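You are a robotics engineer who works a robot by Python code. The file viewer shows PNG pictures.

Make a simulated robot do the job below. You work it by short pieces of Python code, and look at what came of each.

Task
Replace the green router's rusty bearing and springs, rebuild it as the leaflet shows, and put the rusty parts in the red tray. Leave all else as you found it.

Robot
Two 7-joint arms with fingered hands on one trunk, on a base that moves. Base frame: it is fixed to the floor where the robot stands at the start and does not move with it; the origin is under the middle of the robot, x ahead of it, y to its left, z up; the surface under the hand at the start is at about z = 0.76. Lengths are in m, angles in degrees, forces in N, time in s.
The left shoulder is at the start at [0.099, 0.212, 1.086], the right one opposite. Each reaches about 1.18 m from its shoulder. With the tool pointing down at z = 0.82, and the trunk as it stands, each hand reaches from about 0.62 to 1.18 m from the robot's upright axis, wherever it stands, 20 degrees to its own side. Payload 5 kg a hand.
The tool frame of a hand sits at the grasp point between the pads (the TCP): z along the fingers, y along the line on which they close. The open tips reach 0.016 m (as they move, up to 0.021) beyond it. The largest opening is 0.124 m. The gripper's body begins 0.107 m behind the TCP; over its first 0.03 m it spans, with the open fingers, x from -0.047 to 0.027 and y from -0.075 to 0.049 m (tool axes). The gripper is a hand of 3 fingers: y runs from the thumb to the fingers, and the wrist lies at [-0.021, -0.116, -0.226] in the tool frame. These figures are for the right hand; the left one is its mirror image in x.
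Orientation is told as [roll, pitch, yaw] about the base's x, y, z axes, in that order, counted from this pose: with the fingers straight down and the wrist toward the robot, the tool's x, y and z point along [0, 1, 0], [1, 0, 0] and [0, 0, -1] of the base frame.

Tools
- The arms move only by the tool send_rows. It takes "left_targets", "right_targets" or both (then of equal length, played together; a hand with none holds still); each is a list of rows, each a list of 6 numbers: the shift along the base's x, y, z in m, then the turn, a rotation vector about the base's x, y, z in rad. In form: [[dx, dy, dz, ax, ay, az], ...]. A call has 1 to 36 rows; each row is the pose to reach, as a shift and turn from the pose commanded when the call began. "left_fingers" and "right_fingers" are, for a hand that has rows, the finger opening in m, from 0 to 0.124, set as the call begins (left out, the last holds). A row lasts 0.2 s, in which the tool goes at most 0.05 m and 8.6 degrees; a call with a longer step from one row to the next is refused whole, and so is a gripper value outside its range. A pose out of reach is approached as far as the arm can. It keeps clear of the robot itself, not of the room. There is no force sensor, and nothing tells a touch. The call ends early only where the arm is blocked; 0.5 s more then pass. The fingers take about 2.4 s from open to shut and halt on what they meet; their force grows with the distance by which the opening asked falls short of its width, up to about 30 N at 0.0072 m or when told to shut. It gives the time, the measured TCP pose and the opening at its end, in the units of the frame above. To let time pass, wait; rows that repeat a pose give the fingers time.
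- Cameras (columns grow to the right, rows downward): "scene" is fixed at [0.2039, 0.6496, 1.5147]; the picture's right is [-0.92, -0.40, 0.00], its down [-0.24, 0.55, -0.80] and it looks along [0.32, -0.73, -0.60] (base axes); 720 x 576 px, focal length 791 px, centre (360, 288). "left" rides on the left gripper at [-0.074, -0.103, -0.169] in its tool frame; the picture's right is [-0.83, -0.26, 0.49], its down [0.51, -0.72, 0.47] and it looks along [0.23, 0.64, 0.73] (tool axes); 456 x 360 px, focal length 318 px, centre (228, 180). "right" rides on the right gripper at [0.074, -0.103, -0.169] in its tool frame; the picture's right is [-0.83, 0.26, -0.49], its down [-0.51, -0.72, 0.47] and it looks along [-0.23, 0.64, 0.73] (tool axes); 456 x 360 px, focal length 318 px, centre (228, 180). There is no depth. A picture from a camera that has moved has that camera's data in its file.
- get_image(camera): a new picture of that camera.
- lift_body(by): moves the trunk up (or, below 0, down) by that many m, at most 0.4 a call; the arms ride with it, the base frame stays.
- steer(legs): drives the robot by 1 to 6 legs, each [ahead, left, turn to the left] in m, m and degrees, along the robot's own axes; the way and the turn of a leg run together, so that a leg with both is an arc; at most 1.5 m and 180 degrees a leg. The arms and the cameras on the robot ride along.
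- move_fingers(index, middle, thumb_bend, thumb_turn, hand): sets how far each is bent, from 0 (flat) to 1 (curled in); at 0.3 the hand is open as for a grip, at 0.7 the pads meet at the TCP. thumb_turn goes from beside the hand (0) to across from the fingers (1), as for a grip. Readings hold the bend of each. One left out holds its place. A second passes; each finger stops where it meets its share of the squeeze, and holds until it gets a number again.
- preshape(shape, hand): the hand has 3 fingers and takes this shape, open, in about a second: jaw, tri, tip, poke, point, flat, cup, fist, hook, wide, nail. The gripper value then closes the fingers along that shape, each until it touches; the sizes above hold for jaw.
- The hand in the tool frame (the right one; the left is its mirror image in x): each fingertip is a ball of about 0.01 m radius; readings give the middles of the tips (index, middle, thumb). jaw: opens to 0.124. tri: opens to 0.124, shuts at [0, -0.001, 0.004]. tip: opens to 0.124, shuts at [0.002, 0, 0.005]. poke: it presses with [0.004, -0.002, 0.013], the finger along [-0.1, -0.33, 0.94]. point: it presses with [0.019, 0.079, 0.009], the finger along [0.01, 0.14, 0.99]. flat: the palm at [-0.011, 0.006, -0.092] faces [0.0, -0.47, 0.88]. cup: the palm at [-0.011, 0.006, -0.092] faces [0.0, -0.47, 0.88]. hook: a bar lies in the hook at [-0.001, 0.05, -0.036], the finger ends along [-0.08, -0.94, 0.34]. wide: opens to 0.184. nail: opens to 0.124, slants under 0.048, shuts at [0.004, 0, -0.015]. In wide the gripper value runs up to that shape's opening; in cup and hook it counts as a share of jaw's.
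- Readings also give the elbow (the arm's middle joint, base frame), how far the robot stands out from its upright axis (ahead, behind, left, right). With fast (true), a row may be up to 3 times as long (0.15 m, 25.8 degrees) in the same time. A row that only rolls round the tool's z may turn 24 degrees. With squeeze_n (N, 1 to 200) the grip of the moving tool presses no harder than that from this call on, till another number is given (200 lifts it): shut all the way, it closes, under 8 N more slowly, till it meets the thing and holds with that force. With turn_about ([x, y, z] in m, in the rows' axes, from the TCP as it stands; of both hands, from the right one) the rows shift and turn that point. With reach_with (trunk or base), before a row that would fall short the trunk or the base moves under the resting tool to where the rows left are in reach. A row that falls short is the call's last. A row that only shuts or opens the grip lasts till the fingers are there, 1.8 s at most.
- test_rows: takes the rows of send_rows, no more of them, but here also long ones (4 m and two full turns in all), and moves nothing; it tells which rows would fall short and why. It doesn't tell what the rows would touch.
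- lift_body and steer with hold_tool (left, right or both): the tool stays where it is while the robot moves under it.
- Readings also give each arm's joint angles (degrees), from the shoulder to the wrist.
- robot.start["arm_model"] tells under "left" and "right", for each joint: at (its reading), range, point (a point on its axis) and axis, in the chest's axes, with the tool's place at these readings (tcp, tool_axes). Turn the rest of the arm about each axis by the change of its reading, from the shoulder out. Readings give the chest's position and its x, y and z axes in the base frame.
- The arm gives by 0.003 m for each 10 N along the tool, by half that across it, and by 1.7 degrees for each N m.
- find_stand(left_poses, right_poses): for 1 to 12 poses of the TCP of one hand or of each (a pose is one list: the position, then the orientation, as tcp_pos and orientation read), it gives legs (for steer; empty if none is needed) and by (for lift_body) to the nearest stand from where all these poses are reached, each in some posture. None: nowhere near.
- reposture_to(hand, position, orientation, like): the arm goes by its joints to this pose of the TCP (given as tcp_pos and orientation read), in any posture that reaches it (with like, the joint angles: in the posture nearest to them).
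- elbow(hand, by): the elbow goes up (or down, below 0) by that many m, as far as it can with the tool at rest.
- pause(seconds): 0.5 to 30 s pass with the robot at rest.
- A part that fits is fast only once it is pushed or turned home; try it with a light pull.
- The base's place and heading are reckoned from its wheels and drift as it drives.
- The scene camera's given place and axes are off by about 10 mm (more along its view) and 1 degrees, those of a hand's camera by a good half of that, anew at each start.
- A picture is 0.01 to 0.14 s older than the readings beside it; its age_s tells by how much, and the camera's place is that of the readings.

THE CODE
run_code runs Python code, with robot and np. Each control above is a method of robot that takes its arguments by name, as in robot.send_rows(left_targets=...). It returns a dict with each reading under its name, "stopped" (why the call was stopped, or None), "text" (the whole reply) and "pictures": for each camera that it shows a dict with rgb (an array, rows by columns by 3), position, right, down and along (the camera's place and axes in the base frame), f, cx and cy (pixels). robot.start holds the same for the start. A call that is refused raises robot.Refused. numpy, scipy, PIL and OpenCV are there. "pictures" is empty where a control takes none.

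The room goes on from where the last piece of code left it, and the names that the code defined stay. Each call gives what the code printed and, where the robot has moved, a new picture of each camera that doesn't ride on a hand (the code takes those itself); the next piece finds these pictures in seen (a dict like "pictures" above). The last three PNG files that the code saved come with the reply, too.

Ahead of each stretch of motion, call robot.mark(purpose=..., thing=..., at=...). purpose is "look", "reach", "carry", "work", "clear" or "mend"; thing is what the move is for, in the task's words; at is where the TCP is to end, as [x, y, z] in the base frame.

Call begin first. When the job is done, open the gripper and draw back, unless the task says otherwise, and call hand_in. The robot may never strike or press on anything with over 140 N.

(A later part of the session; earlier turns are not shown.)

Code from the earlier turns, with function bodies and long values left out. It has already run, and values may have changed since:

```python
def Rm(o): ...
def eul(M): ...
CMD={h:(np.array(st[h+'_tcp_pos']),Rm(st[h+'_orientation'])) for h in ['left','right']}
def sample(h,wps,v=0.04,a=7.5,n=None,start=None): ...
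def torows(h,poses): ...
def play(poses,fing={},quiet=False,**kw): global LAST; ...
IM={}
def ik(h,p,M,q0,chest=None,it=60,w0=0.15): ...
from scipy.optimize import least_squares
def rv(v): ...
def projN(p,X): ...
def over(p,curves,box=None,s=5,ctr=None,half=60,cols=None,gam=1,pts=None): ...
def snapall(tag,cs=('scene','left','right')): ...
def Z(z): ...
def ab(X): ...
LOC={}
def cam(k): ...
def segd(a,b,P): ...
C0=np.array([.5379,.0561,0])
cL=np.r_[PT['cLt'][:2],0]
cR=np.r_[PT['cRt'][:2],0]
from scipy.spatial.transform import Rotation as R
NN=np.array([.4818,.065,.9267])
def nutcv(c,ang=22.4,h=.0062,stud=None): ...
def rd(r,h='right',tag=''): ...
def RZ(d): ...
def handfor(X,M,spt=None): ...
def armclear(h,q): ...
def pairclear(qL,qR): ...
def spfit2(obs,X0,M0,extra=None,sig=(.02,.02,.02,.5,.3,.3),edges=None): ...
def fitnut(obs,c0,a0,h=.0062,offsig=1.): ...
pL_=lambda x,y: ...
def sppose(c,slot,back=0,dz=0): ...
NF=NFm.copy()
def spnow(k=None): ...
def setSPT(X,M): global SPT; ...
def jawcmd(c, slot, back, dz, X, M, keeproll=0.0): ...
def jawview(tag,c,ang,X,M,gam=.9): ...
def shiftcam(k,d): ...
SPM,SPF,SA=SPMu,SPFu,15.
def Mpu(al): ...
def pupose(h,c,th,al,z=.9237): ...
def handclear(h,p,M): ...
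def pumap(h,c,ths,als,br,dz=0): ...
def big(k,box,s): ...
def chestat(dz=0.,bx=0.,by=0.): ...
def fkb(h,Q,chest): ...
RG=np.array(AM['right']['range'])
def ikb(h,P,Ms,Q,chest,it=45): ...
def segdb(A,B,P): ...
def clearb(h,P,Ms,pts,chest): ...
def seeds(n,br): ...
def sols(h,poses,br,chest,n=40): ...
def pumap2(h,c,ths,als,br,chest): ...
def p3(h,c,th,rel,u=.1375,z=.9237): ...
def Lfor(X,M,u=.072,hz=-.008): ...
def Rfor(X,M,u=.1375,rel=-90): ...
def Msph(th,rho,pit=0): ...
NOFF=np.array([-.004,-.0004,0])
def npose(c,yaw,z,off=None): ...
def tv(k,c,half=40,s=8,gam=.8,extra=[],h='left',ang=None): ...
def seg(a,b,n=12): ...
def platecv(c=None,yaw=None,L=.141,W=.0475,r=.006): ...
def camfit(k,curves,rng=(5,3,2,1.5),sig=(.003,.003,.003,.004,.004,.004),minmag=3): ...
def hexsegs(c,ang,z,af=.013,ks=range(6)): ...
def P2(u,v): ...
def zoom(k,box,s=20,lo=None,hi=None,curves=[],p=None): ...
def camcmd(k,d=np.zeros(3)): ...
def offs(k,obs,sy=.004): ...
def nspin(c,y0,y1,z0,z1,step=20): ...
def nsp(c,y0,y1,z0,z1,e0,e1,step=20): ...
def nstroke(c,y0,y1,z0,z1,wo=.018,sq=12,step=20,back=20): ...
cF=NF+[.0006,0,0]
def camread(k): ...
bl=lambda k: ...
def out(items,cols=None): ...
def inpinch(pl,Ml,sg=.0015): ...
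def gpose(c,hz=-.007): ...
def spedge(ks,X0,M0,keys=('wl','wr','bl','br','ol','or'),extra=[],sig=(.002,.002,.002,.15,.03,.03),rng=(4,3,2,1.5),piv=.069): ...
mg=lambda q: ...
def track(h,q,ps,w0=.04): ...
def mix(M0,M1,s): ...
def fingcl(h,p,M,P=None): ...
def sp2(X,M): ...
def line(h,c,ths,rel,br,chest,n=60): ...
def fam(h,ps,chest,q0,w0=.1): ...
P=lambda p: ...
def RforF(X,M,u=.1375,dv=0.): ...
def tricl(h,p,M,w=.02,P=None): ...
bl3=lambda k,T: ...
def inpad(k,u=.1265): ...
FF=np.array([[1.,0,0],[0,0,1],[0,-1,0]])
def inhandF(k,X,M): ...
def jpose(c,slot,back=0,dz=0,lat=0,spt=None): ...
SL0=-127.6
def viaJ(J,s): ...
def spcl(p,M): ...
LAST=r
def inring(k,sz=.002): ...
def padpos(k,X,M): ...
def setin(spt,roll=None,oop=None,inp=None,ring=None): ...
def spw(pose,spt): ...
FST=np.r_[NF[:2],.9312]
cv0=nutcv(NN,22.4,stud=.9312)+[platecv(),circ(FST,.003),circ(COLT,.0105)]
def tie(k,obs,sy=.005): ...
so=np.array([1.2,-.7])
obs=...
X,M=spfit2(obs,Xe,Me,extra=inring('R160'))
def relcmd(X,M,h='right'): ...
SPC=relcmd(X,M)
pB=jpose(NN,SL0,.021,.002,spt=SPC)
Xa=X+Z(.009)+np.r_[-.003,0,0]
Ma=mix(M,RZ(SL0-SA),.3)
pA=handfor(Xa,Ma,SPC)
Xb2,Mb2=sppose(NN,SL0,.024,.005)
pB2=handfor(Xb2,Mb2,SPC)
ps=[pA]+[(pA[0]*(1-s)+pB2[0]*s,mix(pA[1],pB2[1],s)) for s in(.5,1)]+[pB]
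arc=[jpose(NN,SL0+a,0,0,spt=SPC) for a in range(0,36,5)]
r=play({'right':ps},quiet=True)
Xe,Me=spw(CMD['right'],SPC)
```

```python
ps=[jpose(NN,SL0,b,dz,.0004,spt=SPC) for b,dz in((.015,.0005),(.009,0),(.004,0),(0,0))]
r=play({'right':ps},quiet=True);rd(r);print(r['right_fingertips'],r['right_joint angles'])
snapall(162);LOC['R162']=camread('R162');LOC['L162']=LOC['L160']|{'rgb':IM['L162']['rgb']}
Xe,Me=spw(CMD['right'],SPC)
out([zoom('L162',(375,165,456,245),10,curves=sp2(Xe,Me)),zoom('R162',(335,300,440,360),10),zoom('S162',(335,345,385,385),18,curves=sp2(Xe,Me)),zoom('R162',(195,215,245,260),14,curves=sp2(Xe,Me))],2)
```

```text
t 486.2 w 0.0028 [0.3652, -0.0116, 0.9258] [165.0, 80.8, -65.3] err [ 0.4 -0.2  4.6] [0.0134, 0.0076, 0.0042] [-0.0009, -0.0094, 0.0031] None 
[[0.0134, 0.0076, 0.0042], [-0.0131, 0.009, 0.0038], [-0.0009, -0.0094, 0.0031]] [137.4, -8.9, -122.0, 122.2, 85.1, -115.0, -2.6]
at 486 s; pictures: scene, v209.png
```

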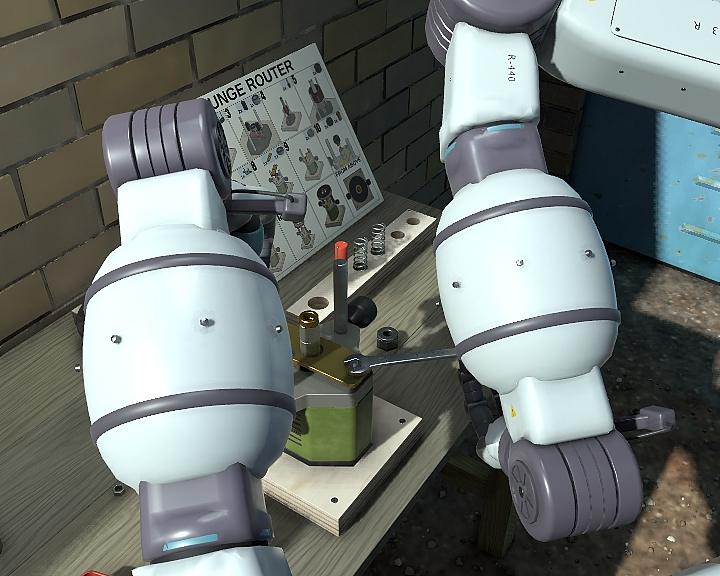

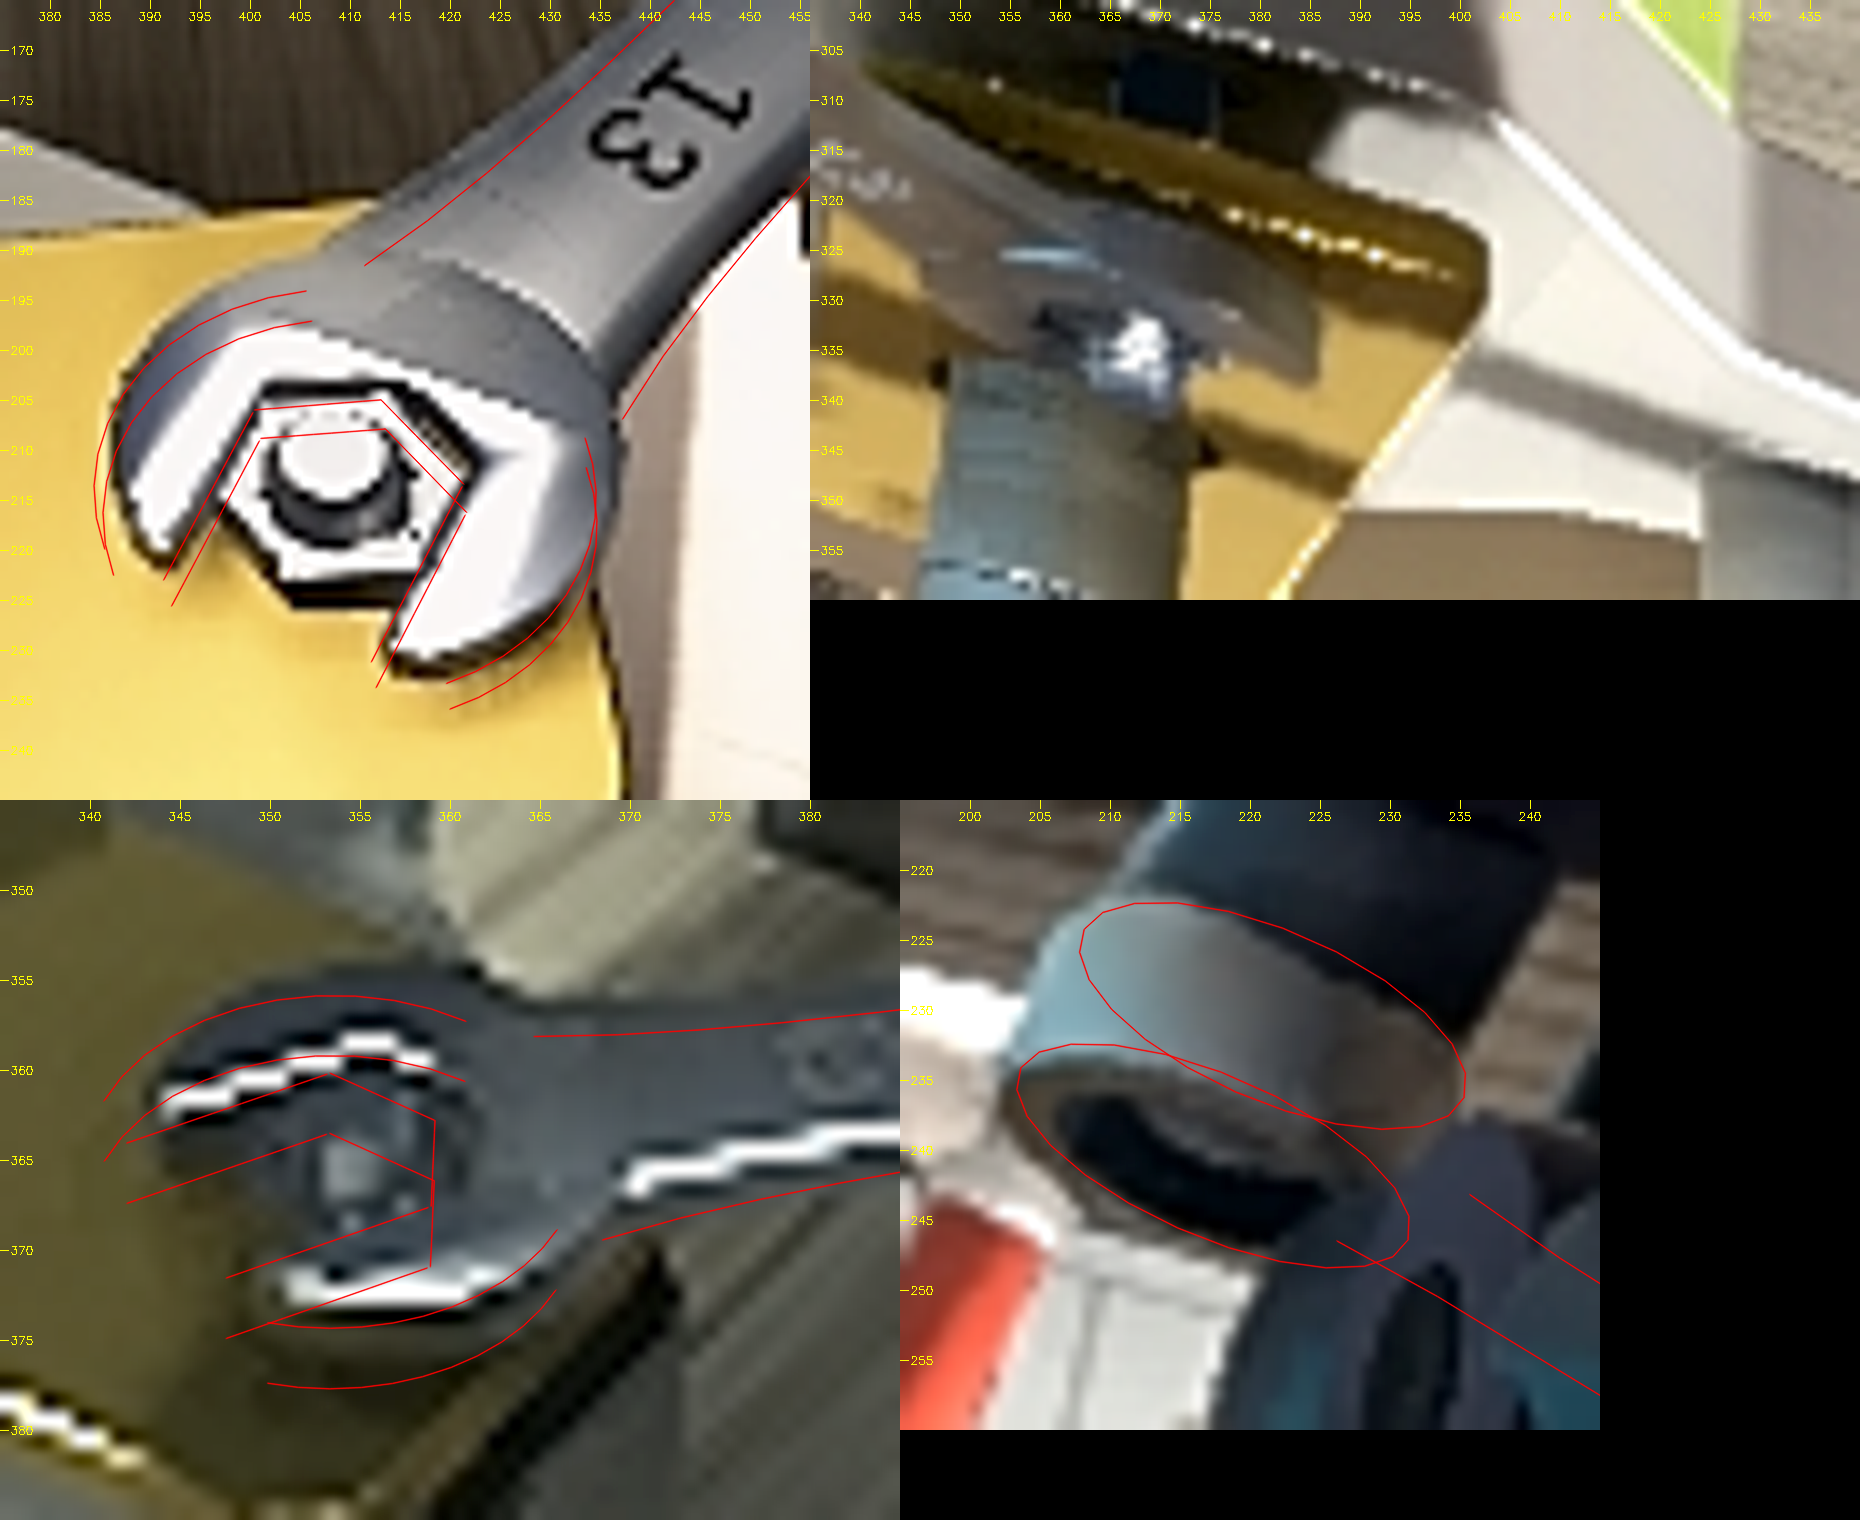

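```python
ps=[jpose(NN,SL0+a,-.0008,-.0015,.0002,spt=SPC) for a in (0,2,4.5,7,9.5,12)]
robot.mark(purpose='work',thing='near plate nut (loosen with the spanner)',at=[float(x) for x in jpose(NN,SL0+32,0,0,spt=SPC)[0]])
r=play({'right':ps},quiet=True);rd(r);print(r['right_fingertips'],r['right_joint angles'])
snapall(163);LOC['R163']=camread('R163');LOC['L163']=LOC['L160']|{'rgb':IM['L163']['rgb']}
Xe,Me=spw(CMD['right'],SPC)
out([zoom('L163',(375,165,456,245),10,curves=sp2(Xe,Me)),zoom('R163',(335,300,440,360),10),zoom('S163',(335,345,385,385),18,curves=sp2(Xe,Me)),zoom('R163',(195,215,245,260),14,curves=sp2(Xe,Me))],2)
```

```text
t 487.9 w 0.0027 [0.3813, -0.0322, 0.9226] [164.3, 80.7, -53.9] err [-2.1  1.   2.9] [0.0134, 0.0076, 0.0042] [0.0005, -0.0098, 0.0018] None 
[[0.0134, 0.0076, 0.0042], [-0.0129, 0.0079, 0.0047], [0.0005, -0.0098, 0.0018]] [136.7, -5.2, -124.2, 129.6, 72.2, -115.1, -8.3]
at 488 s; pictures: scene, v210.png
```

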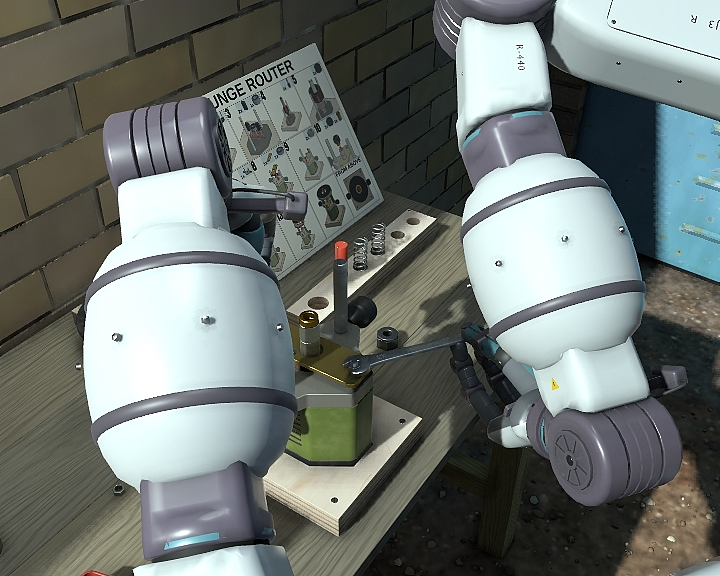

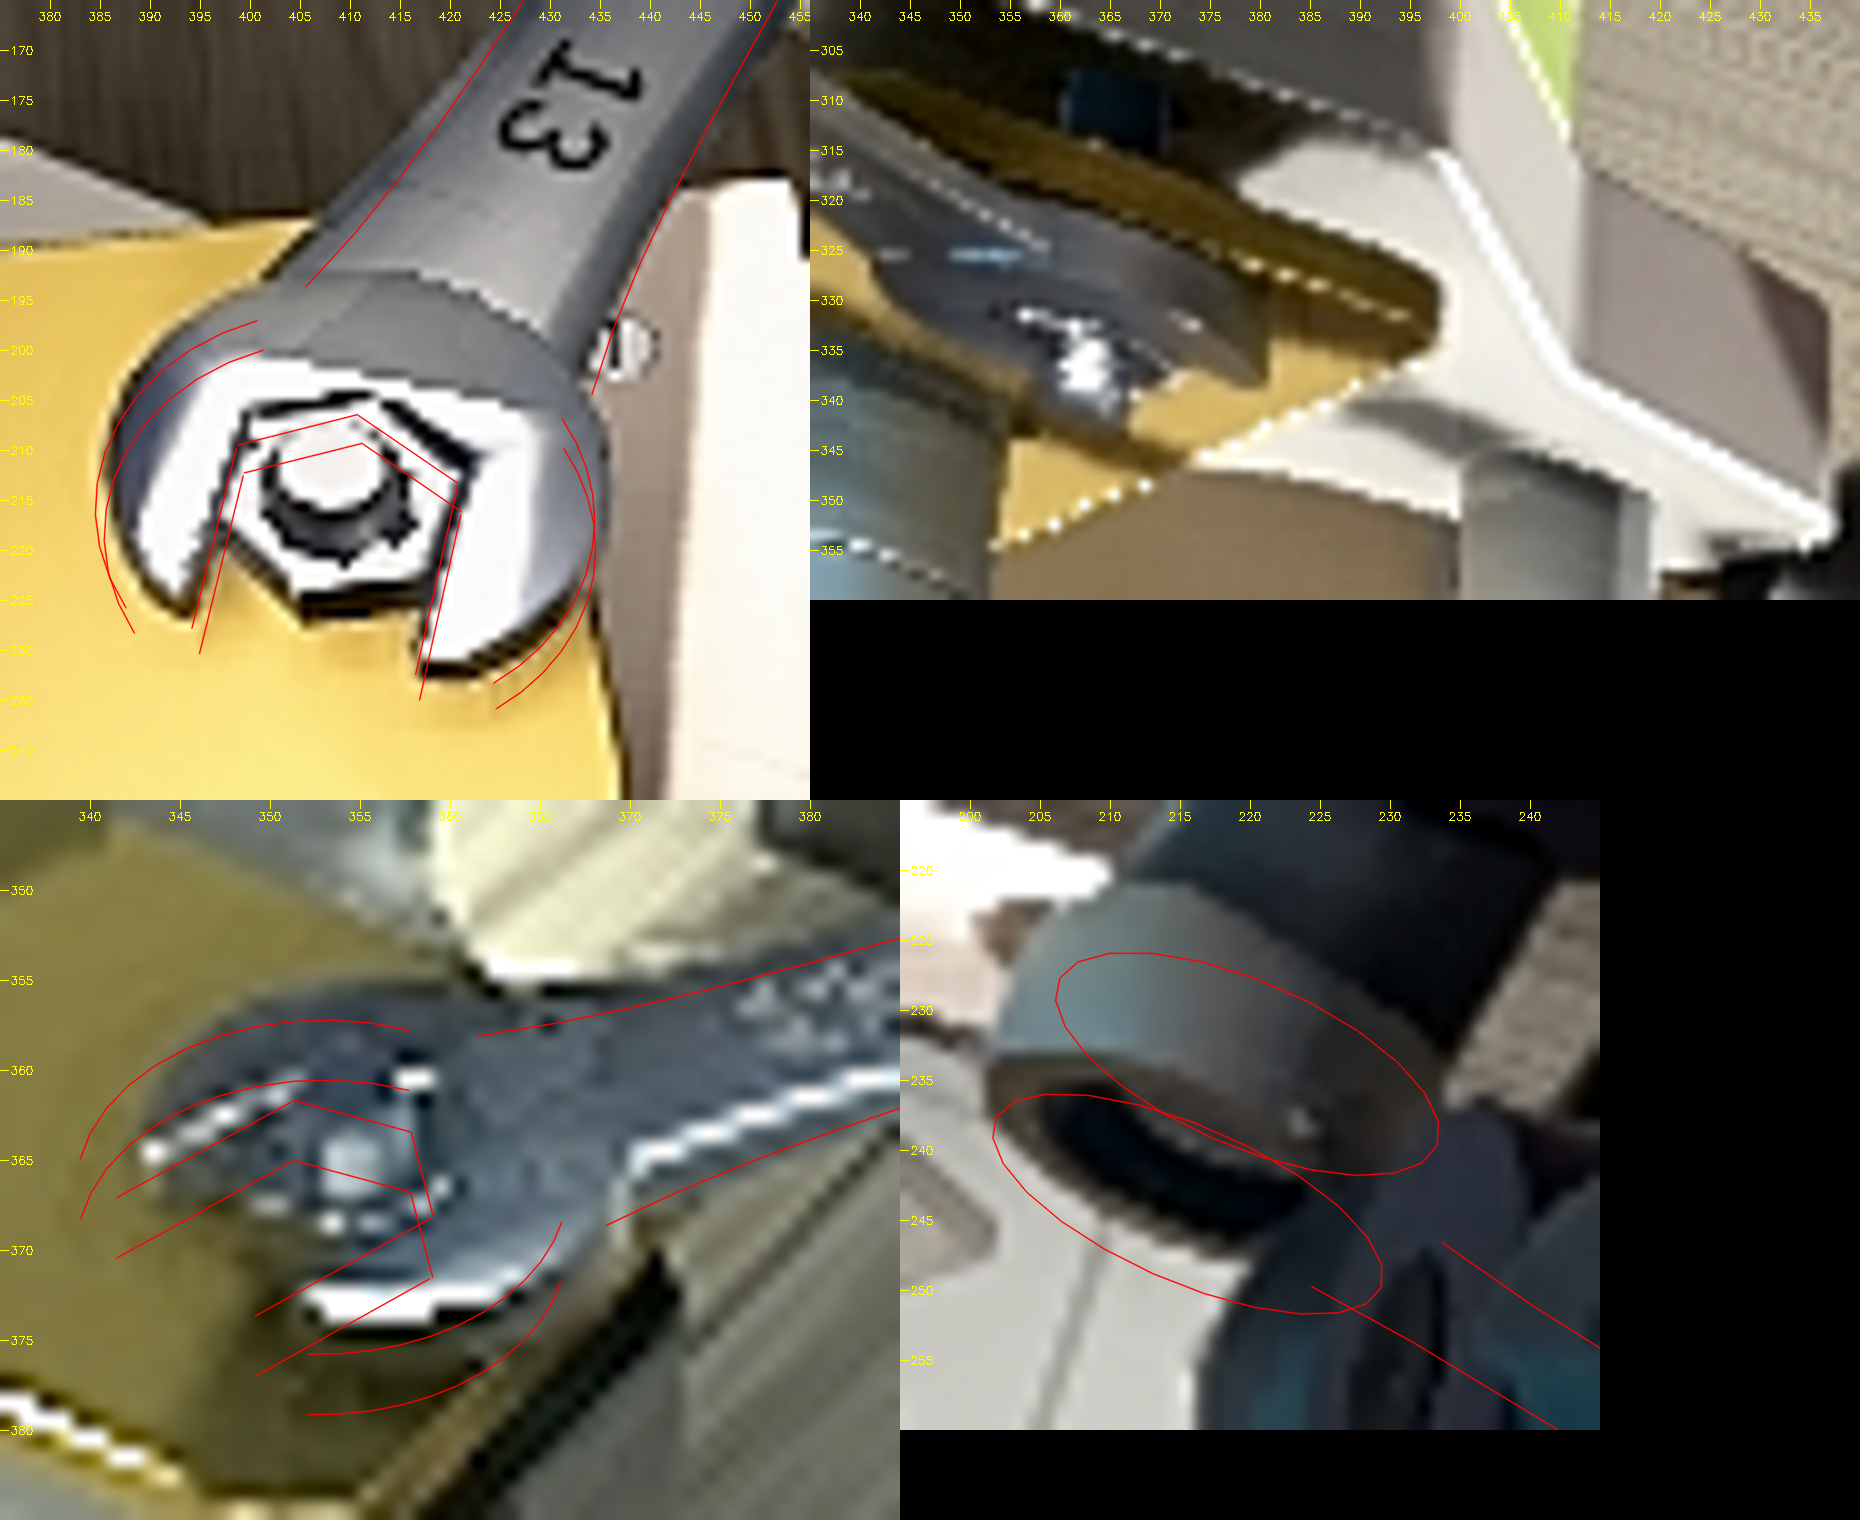

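```python
def inp_of(spt): return R.from_matrix(FF@spt[1]).as_euler('xyz',degrees=True)
e0=inp_of(SPC);print(e0)
ps=[jpose(NN,SL0+a,-.0008,-.0015,.0002,spt=setin(SPC,inp=e0[2]+d)) for a,d in ((15,0),(19,1),(23,2.5),(27,4),(31,5.5),(34.5,7),(36,8))]
r=robot.test_rows(right_targets=torows('right',ps));print(r['text'].split('fingertips at')[0][:300])
print([round(armclear('right',q),3) for q,e in track('right',np.array(LAST['right_joint angles']),ps)],[round(tricl('right',*p,.006),3) for p in ps])
if 'every row' in r['text']:
    r=play({'right':ps},quiet=True);rd(r);print(r['right_fingertips'],r['right_joint angles'])
    SPC=setin(SPC,inp=e0[2]+8)
    snapall(164);LOC['R164']=camread('R164');LOC['L164']=LOC['L160']|{'rgb':IM['L164']['rgb']}
    Xe,Me=spw(CMD['right'],SPC)
    out([zoom('L164',(375,165,456,245),10,curves=sp2(Xe,Me)),zoom('R164',(335,300,440,360),10),zoom('S164',(335,345,385,385),18,curves=sp2(Xe,Me)),zoom('R164',(195,215,245,260),14,curves=sp2(Xe,Me))],2)
```

```text
[-8.9741  1.981  -2.5119]
every row is in reach
right 
[np.float64(0.085), np.float64(0.085), np.float64(0.085), np.float64(0.085), np.float64(0.085), np.float64(0.085), np.float64(0.085)] [np.float64(0.078), np.float64(0.076), np.float64(0.072), np.float64(0.065), np.float64(0.056), np.float64(0.048), np.float64(0.045)]
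 t 489.7 w 0.0033 [0.4316, -0.0625, 0.9235] [171.0, 80.6, -31.3] err [-2.1  1.3  3.6] [0.0122, 0.0085, 0.0042] [0.0005, -0.0098, 0.0018] None 
[[0.0122, 0.0085, 0.0042], [-0.0132, 0.0087, 0.0027], [0.0005, -0.0098, 0.0018]] [141.7, 1.9, -131.8, 137.8, 51.9, -107.8, -18.3]
at 490 s; pictures: scene, v211.png
```

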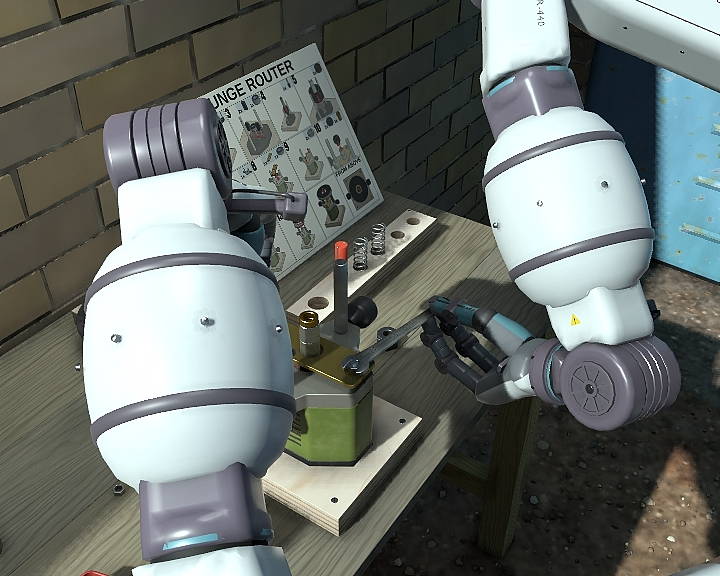

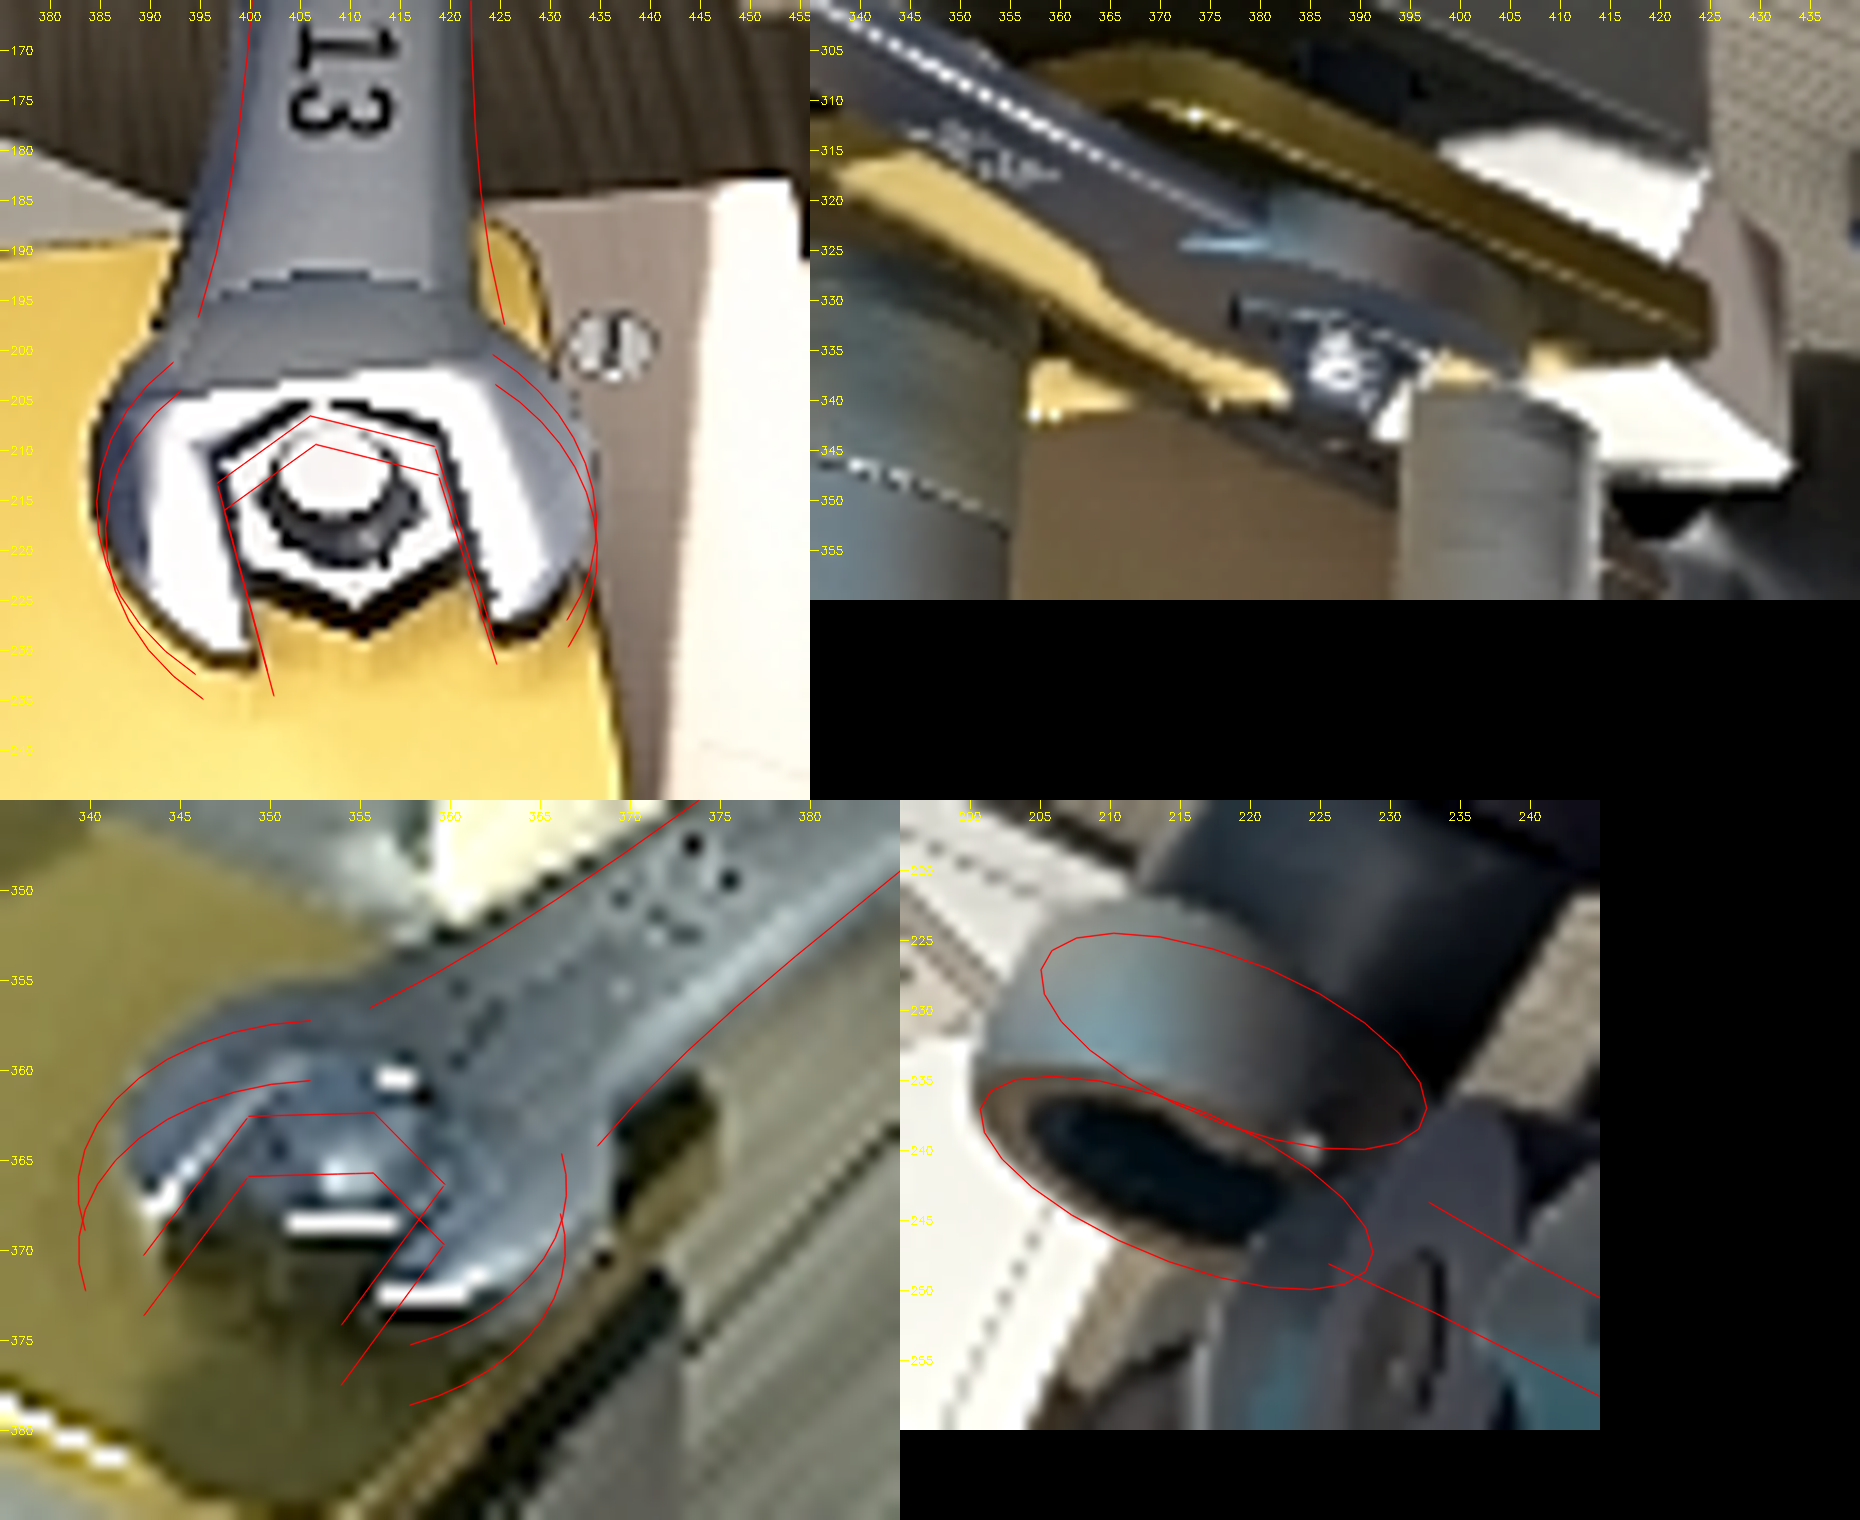

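```python
print(LAST['left_fingertips'],LAST['left_bend'],NOFF,cF,NF)
qL=np.array(LAST['left_joint angles']);qR=np.array(LAST['right_joint angles'])
SL1=SL0+36
pPark=jpose(NN,SL1,.15,.004,0,spt=SPC);print(pPark[0],ab(pPark[0]))
psR=[jpose(NN,SL1,b,dz,0,spt=SPC) for b,dz in((.006,-.001),(.016,-.0005),(.034,.001),(.065,.003),(.10,.004),(.133,.004),(.15,.004))]
trR=track('right',qR,psR);print(trR[-1],[round(tricl('right',*p,.006),3) for p in psR],[round(spcl(*p),3) for p in psR])
sp=np.array([np.r_[C0[:2]+[.001,0]+.011*np.array([np.cos(t),np.sin(t)]),z] for t in np.linspace(0,6.28,24) for z in np.linspace(.92,.967,12)])
cc=np.array([np.r_[c[:2]+.0078*np.array([np.cos(t),np.sin(t)]),z] for c in(cL,cR) for t in np.linspace(0,6.28,24) for z in np.linspace(.905,1.005,22)])
def nailcl(p,M,P):
    cs=[([-.012,.04,-.09],[-.009,.056,-.047],.013),([-.009,.056,-.047],[-.0054,.019,-.0135],.012),([.014,.04,-.09],[.014,.056,-.047],.013),([.014,.056,-.047],np.array(LAST['left_fingertips'][1]),.012),([0,-.045,-.11],[0,-.045,-.02],.022)]
    return [round(segd(p+M@a,p+M@b,P).min()-r,4) for a,b,r in cs]
q=qL
for y in range(-30,-181,-10):
    p,M=npose(NN,y,.9175);q,e=ik('left',p,M,q,it=40,w0=.04)
    print(y,nailcl(p,M,sp),nailcl(p,M,cc),q.round(0),round(e,3),round(pairclear(q,trR[-1][0]),3))
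for y in(-158,-38):
    p,M=npose(cF,y,.9175);print('far',y,nailcl(p,M,sp),nailcl(p,M,cc))
```

```text
[[-0.0054, 0.019, -0.0135], [0.0129, -0.0041, -0.0566], [-0.0034, -0.0198, -0.0164]] [0.72, 0.93, 0.5, 1.0] [-0.004  -0.0004  0.    ] [0.5964 0.0474 0.9266] [0.5958 0.0474 0.9266]
[ 0.4293 -0.2146  0.9254] [ 0.4607 -0.1344  0.9254]
(array([ 136.9351,   30.9082, -138.231 ,  142.    ,   25.8535, -112.1166,  -34.095 ]), np.float64(0.061446334344736786)) [np.float64(0.045), np.float64(0.048), np.float64(0.055), np.float64(0.076), np.float64(0.104), np.float64(0.131), np.float64(0.146)] [np.float64(0.005), np.float64(0.006), np.float64(0.009), np.float64(0.015), np.float64(0.028), np.float64(0.033), np.float64(0.038)]
-30 [np.float64(0.0021), np.float64(0.0025), np.float64(-0.0056), np.float64(-0.0108), np.float64(0.0669)] [np.float64(0.0144), np.float64(0.0154), np.float64(0.0353), np.float64(0.0363), np.float64(0.0746)] [ 88.  46. -54. 133.  52. -85.  43.] 0.0 0.12
-40 [np.float64(0.0116), np.float64(0.0111), np.float64(-0.0104), np.float64(-0.0104), np.float64(0.0646)] [np.float64(0.0079), np.float64(0.0089), np.float64(0.0251), np.float64(0.0261), np.float64(0.0684)] [ 89.  48. -55. 131.  59. -79.  32.] 0.0 0.137
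-50 [np.float64(0.0208), np.float64(0.0186), np.float64(-0.0009), np.float64(-0.0027), np.float64(0.0615)] [np.float64(0.0054), np.float64(0.0064), np.float64(0.0155), np.float64(0.0165), np.float64(0.0617)] [ 90.  49. -55. 129.  66. -75.  21.] 0.0 0.155
-60 [np.float64(0.0297), np.float64(0.0248), np.float64(0.0088), np.float64(0.0045), np.float64(0.0577)] [np.float64(0.008), np.float64(0.009), np.float64(0.0074), np.float64(0.0084), np.float64(0.0544)] [ 91.  49. -56. 126.  73. -72.   9.] 0.0 0.175
-70 [np.float64(0.0381), np.float64(0.0297), np.float64(0.0179), np.float64(0.0102), np.float64(0.0532)] [np.float64(0.0146), np.float64(0.0156), np.float64(0.0031), np.float64(0.0041), np.float64(0.0469)] [ 92.  49. -57. 123.  81. -71.  -4.] 0.0 0.179
-80 [np.float64(0.0458), np.float64(0.0331), np.float64(0.0267), np.float64(0.0146), np.float64(0.0481)] [np.float64(0.0234), np.float64(0.0244), np.float64(0.0044), np.float64(0.0054), np.float64(0.0391)] [ 93.  48. -58. 120.  88. -72. -16.] 0.0 0.175
-90 [np.float64(0.053), np.float64(0.0365), np.float64(0.0351), np.float64(0.0174), np.float64(0.0424)] [np.float64(0.0329), np.float64(0.0339), np.float64(0.0108), np.float64(0.0118), np.float64(0.0313)] [ 95.  47. -59. 117.  94. -74. -27.] 0.0 0.171
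-100 [np.float64(0.0595), np.float64(0.0397), np.float64(0.0428), np.float64(0.0185), np.float64(0.0362)] [np.float64(0.0428), np.float64(0.0436), np.float64(0.0198), np.float64(0.0208), np.float64(0.0238)] [ 97.  46. -61. 114. 100. -76. -38.] 0.0 0.166
-110 [np.float64(0.0651), np.float64(0.0427), np.float64(0.05), np.float64(0.0183), np.float64(0.0294)] [np.float64(0.0526), np.float64(0.0517), np.float64(0.0289), np.float64(0.0301), np.float64(0.0171)] [ 99.  44. -64. 111. 106. -79. -48.] 0.0 0.162
-120 [np.float64(0.0701), np.float64(0.0454), np.float64(0.0567), np.float64(0.0186), np.float64(0.0223)] [np.float64(0.0617), np.float64(0.0577), np.float64(0.0364), np.float64(0.0375), np.float64(0.0116)] [103.  43. -68. 108. 110. -83. -58.] 0.0 0.158
-130 [np.float64(0.0743), np.float64(0.0479), np.float64(0.0626), np.float64(0.0197), np.float64(0.0148)] [np.float64(0.0691), np.float64(0.0615), np.float64(0.044), np.float64(0.0427), np.float64(0.0082)] [107.  41. -73. 105. 115. -85. -67.] 0.0 0.155
-140 [np.float64(0.0777), np.float64(0.05), np.float64(0.0679), np.float64(0.0213), np.float64(0.0071)] [np.float64(0.0755), np.float64(0.0648), np.float64(0.0517), np.float64(0.0454), np.float64(0.0075)] [111.  40. -79. 103. 119. -88. -77.] 0.0 0.152
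-150 [np.float64(0.0803), np.float64(0.0517), np.float64(0.0726), np.float64(0.0233), np.float64(-0.0007)] [np.float64(0.0814), np.float64(0.0681), np.float64(0.0593), np.float64(0.0458), np.float64(0.0098)] [116.  38. -85. 101. 123. -90. -86.] 0.0 0.149
-160 [np.float64(0.0822), np.float64(0.053), np.float64(0.0767), np.float64(0.0259), np.float64(-0.0084)] [np.float64(0.0866), np.float64(0.0711), np.float64(0.0667), np.float64(0.0456), np.float64(0.0145)] [121.  36. -92. 100. 126. -92. -96.] 0.0 0.147
-170 [np.float64(0.0831), np.float64(0.0538), np.float64(0.0799), np.float64(0.0286), np.float64(-0.015)] [np.float64(0.0912), np.float64(0.0739), np.float64(0.0737), np.float64(0.0461), np.float64(0.0208)] [ 126.   33.  -98.   99.  128.  -94. -105.] 0.0 0.146
-180 [np.float64(0.0834), np.float64(0.0542), np.float64(0.0826), np.float64(0.0316), np.float64(-0.0195)] [np.float64(0.0926), np.float64(0.0764), np.float64(0.0802), np.float64(0.0473), np.float64(0.028)] [ 130.   31. -103.   98.  129.  -95. -115.] 0.0 0.146
far -158 [np.float64(0.0009), np.float64(0.0022), np.float64(0.024), np.float64(0.0246), np.float64(0.0675)] [np.float64(0.0153), np.float64(0.0163), np.float64(0.0042), np.float64(0.0052), np.float64(0.0778)]
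far -38 [np.float64(0.0785), np.float64(0.0522), np.float64(0.0865), np.float64(0.0429), np.float64(0.0002)] [np.float64(0.0752), np.float64(0.0699), np.float64(0.0962), np.float64(0.0578), np.float64(0.0111)]
at 490 s; pictures: none, as the robot has not moved
```

```python
qLs=[];q=qL
for y in (-55,-75,-100,-130,-155):
    p,M=npose(NN,y,.9175);q,e=ik('left',p,M,q,it=60,w0=.04);qLs.append(q)
for J,th in [((.48,.0),-107),((.478,-.02),-110),((.478,-.04),-115),((.49,-.07),-120),((.52,-.10),-120),((.55,-.11),-115),((.55,-.11),-130)]:
    pk=handfor(np.r_[J,.935],RZ(th),SPC);p0=psR[2]
    seg_=[(p0[0]*(1-s)+pk[0]*s,mix(p0[1],pk[1],s)) for s in np.linspace(.2,1,5)]
    tr=track('right',qR,psR[:3]+seg_);qq,e=tr[-1]
    print(J,th,pk[0].round(3),qq.round(0),round(e,3),'pair',[round(pairclear(a,qq),3) for a in qLs],'sp',round(min(spcl(*p) for p in seg_),3))
print(RG)
```

```text
(0.48, 0.0) -107 [ 0.431 -0.129  0.93 ] [ 145.    8. -138.  142.   46. -106.  -17.] 0.015 pair [np.float64(0.101), np.float64(0.138), np.float64(0.128), np.float64(0.119), np.float64(0.114)] sp 0.011
(0.478, -0.02) -110 [ 0.422 -0.147  0.93 ] [ 145.    8. -139.  142.   48. -106.  -14.] 0.021 pair [np.float64(0.104), np.float64(0.145), np.float64(0.135), np.float64(0.125), np.float64(0.12)] sp 0.012
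(0.478, -0.04) -115 [ 0.411 -0.161  0.93 ] [ 146.    7. -139.  142.   54. -106.  -10.] 0.018 pair [np.float64(0.1), np.float64(0.143), np.float64(0.138), np.float64(0.127), np.float64(0.121)] sp 0.012
(0.49, -0.07) -120 [ 0.413 -0.185  0.93 ] [ 146.   10. -140.  142.   56. -107.   -9.] 0.01 pair [np.float64(0.111), np.float64(0.151), np.float64(0.141), np.float64(0.13), np.float64(0.124)] sp 0.014
(0.52, -0.1) -120 [ 0.443 -0.215  0.93 ] [ 144.   20. -139.  142.   48. -108.  -19.] 0.0 pair [np.float64(0.125), np.float64(0.162), np.float64(0.151), np.float64(0.139), np.float64(0.131)] sp 0.012
(0.55, -0.11) -115 [ 0.483 -0.231  0.93 ] [ 139.   32. -135.  141.   34. -108.  -35.] 0.0 pair [np.float64(0.141), np.float64(0.153), np.float64(0.143), np.float64(0.131), np.float64(0.124)] sp 0.012
(0.55, -0.11) -130 [ 0.454 -0.21   0.93 ] [ 145.   16. -138.  135.   60. -106.  -15.] 0.0 pair [np.float64(0.08), np.float64(0.11), np.float64(0.1), np.float64(0.088), np.float64(0.079)] sp 0.011
[[ -66.  170.]
 [ -23.  147.]
 [-147.  147.]
 [   2.  144.]
 [-164.  164.]
 [-115.  115.]
 [-172.  172.]]
at 490 s; pictures: none, as the robot has not moved
```

```python
pk=handfor(np.r_[.472,-.02,.935],RZ(-118),SPC);p0=psR[2]
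psR2=psR[:3]+[(p0[0]*(1-s)+pk[0]*s,mix(p0[1],pk[1],s)) for s in (.4,.8,1)]
cN=NN+[.0006,0,0]
pL1=npose(cN,-150,.945)
pl=sample('left',[([.592,.072,1.018],Rm([0,0,-80])),([.54,.066,1.024],Rm([0,0,-105])),(npose(cN,-130,1.012)[0]+[.005,0,0],Rm([0,0,-130])),npose(cN,-148,.975),pL1],v=.035,a=8)
N=len(pl);psR2=psR2+[pk]*(N-len(psR2))
trR=track('right',qR,psR2);trL=track('left',qL,pl)
allp=np.r_[sp,cc]
for i in range(N): print(i,pl[i][0].round(3),eul(pl[i][1])[2].round(0),round(pairclear(trL[i][0],trR[i][0]),3),min(nailcl(*pl[i],allp)),round(spcl(*psR2[i]),3),round(trR[i][1],3))
r=robot.test_rows(right_targets=torows('right',psR2),left_targets=torows('left',pl));print(r['text'].split('fingertips at')[0][:500])
```

```text
0 [0.596 0.073 1.004] -76.0 0.186 0.0138 0.005 0.0
1 [0.584 0.071 1.019] -84.0 0.192 0.0199 0.006 0.0
2 [0.568 0.069 1.021] -91.0 0.184 0.0167 0.009 0.0
3 [0.552 0.067 1.023] -99.0 0.168 0.016 0.014 0.0
4 [0.537 0.066 1.023] -106.0 0.153 0.0163 0.021 0.0
5 [0.522 0.065 1.02 ] -114.0 0.139 0.0129 0.025 0.0
6 [0.507 0.063 1.016] -121.0 0.124 0.0117 0.025 0.0
7 [0.492 0.062 1.012] -129.0 0.109 0.0144 0.025 0.0
8 [0.488 0.062 0.999] -136.0 0.106 0.0078 0.025 0.0
9 [0.486 0.062 0.983] -144.0 0.105 0.007 0.025 0.0
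10 [0.484 0.061 0.96 ] -149.0 0.109 0.0033 0.025 0.0
11 [0.484 0.061 0.945] -150.0 0.113 -0.001 0.025 0.0
every row is in reach
left
at 490 s; pictures: scene
```

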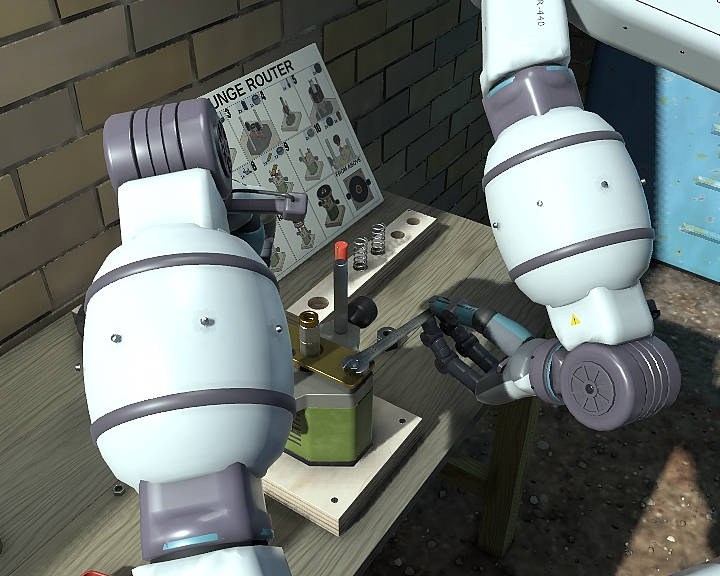

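```python
pL1=npose(cN,-128,.942)
pl=sample('left',[([.592,.072,1.018],Rm([0,0,-78])),([.54,.066,1.024],Rm([0,0,-98])),(npose(cN,-116,1.012)[0]+[.003,0,0],Rm([0,0,-116])),npose(cN,-126,.975),pL1],v=.035,a=8)
N=len(pl);psR2=psR2[:6]+[pk]*(N-6);print(N,[min(nailcl(*p,allp)) for p in pl])
robot.mark(purpose='reach',thing='near plate nut (left fingers; spanner drawn off and parked)',at=[float(x) for x in pL1[0]])
r=play({'right':psR2,'left':pl},quiet=True);rd(r);rd(r,'left');print(r['right_fingertips'])
snapall(165);LOC['R165']=camread('R165');LOC['L165']=camread('L165')
Xe,Me=spw(CMD['right'],SPC)
out([over(cam('L165'),nutcv(NN,52.4,stud=.9312)+[platecv()],box=(0,0,456,360),s=2),zoom('L165',(190,190,280,280),9,curves=nutcv(NN,52.4,stud=.9312)),over(cam('R165'),sp2(Xe,Me),box=(0,0,456,360),s=2)],2)
```

```text
9 [np.float64(0.0137), np.float64(0.0175), np.float64(0.0152), np.float64(0.0167), np.float64(0.0133), np.float64(0.018), np.float64(0.0093), np.float64(0.0084), np.float64(0.0081)]
 t 492.0 w 0.0023 [0.3961, -0.1362, 0.9338] [172.5, 81.1, -41.3] err [-2.9  1.3  3.8] [0.0109, 0.0082, 0.0041] [0.0005, -0.0098, 0.0018] None 
 t 492.0 w 0.0179 [0.4846, 0.0628, 0.945] [0.1, -0.1, -128.1] err [-0.7  0.6  3. ] [-0.0054, 0.019, -0.0135] [-0.0034, -0.0198, -0.0164] None 
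[[0.0109, 0.0082, 0.0041], [-0.0112, 0.0075, 0.0038], [0.0005, -0.0098, 0.0018]]
at 492 s; pictures: scene, v212.png
```

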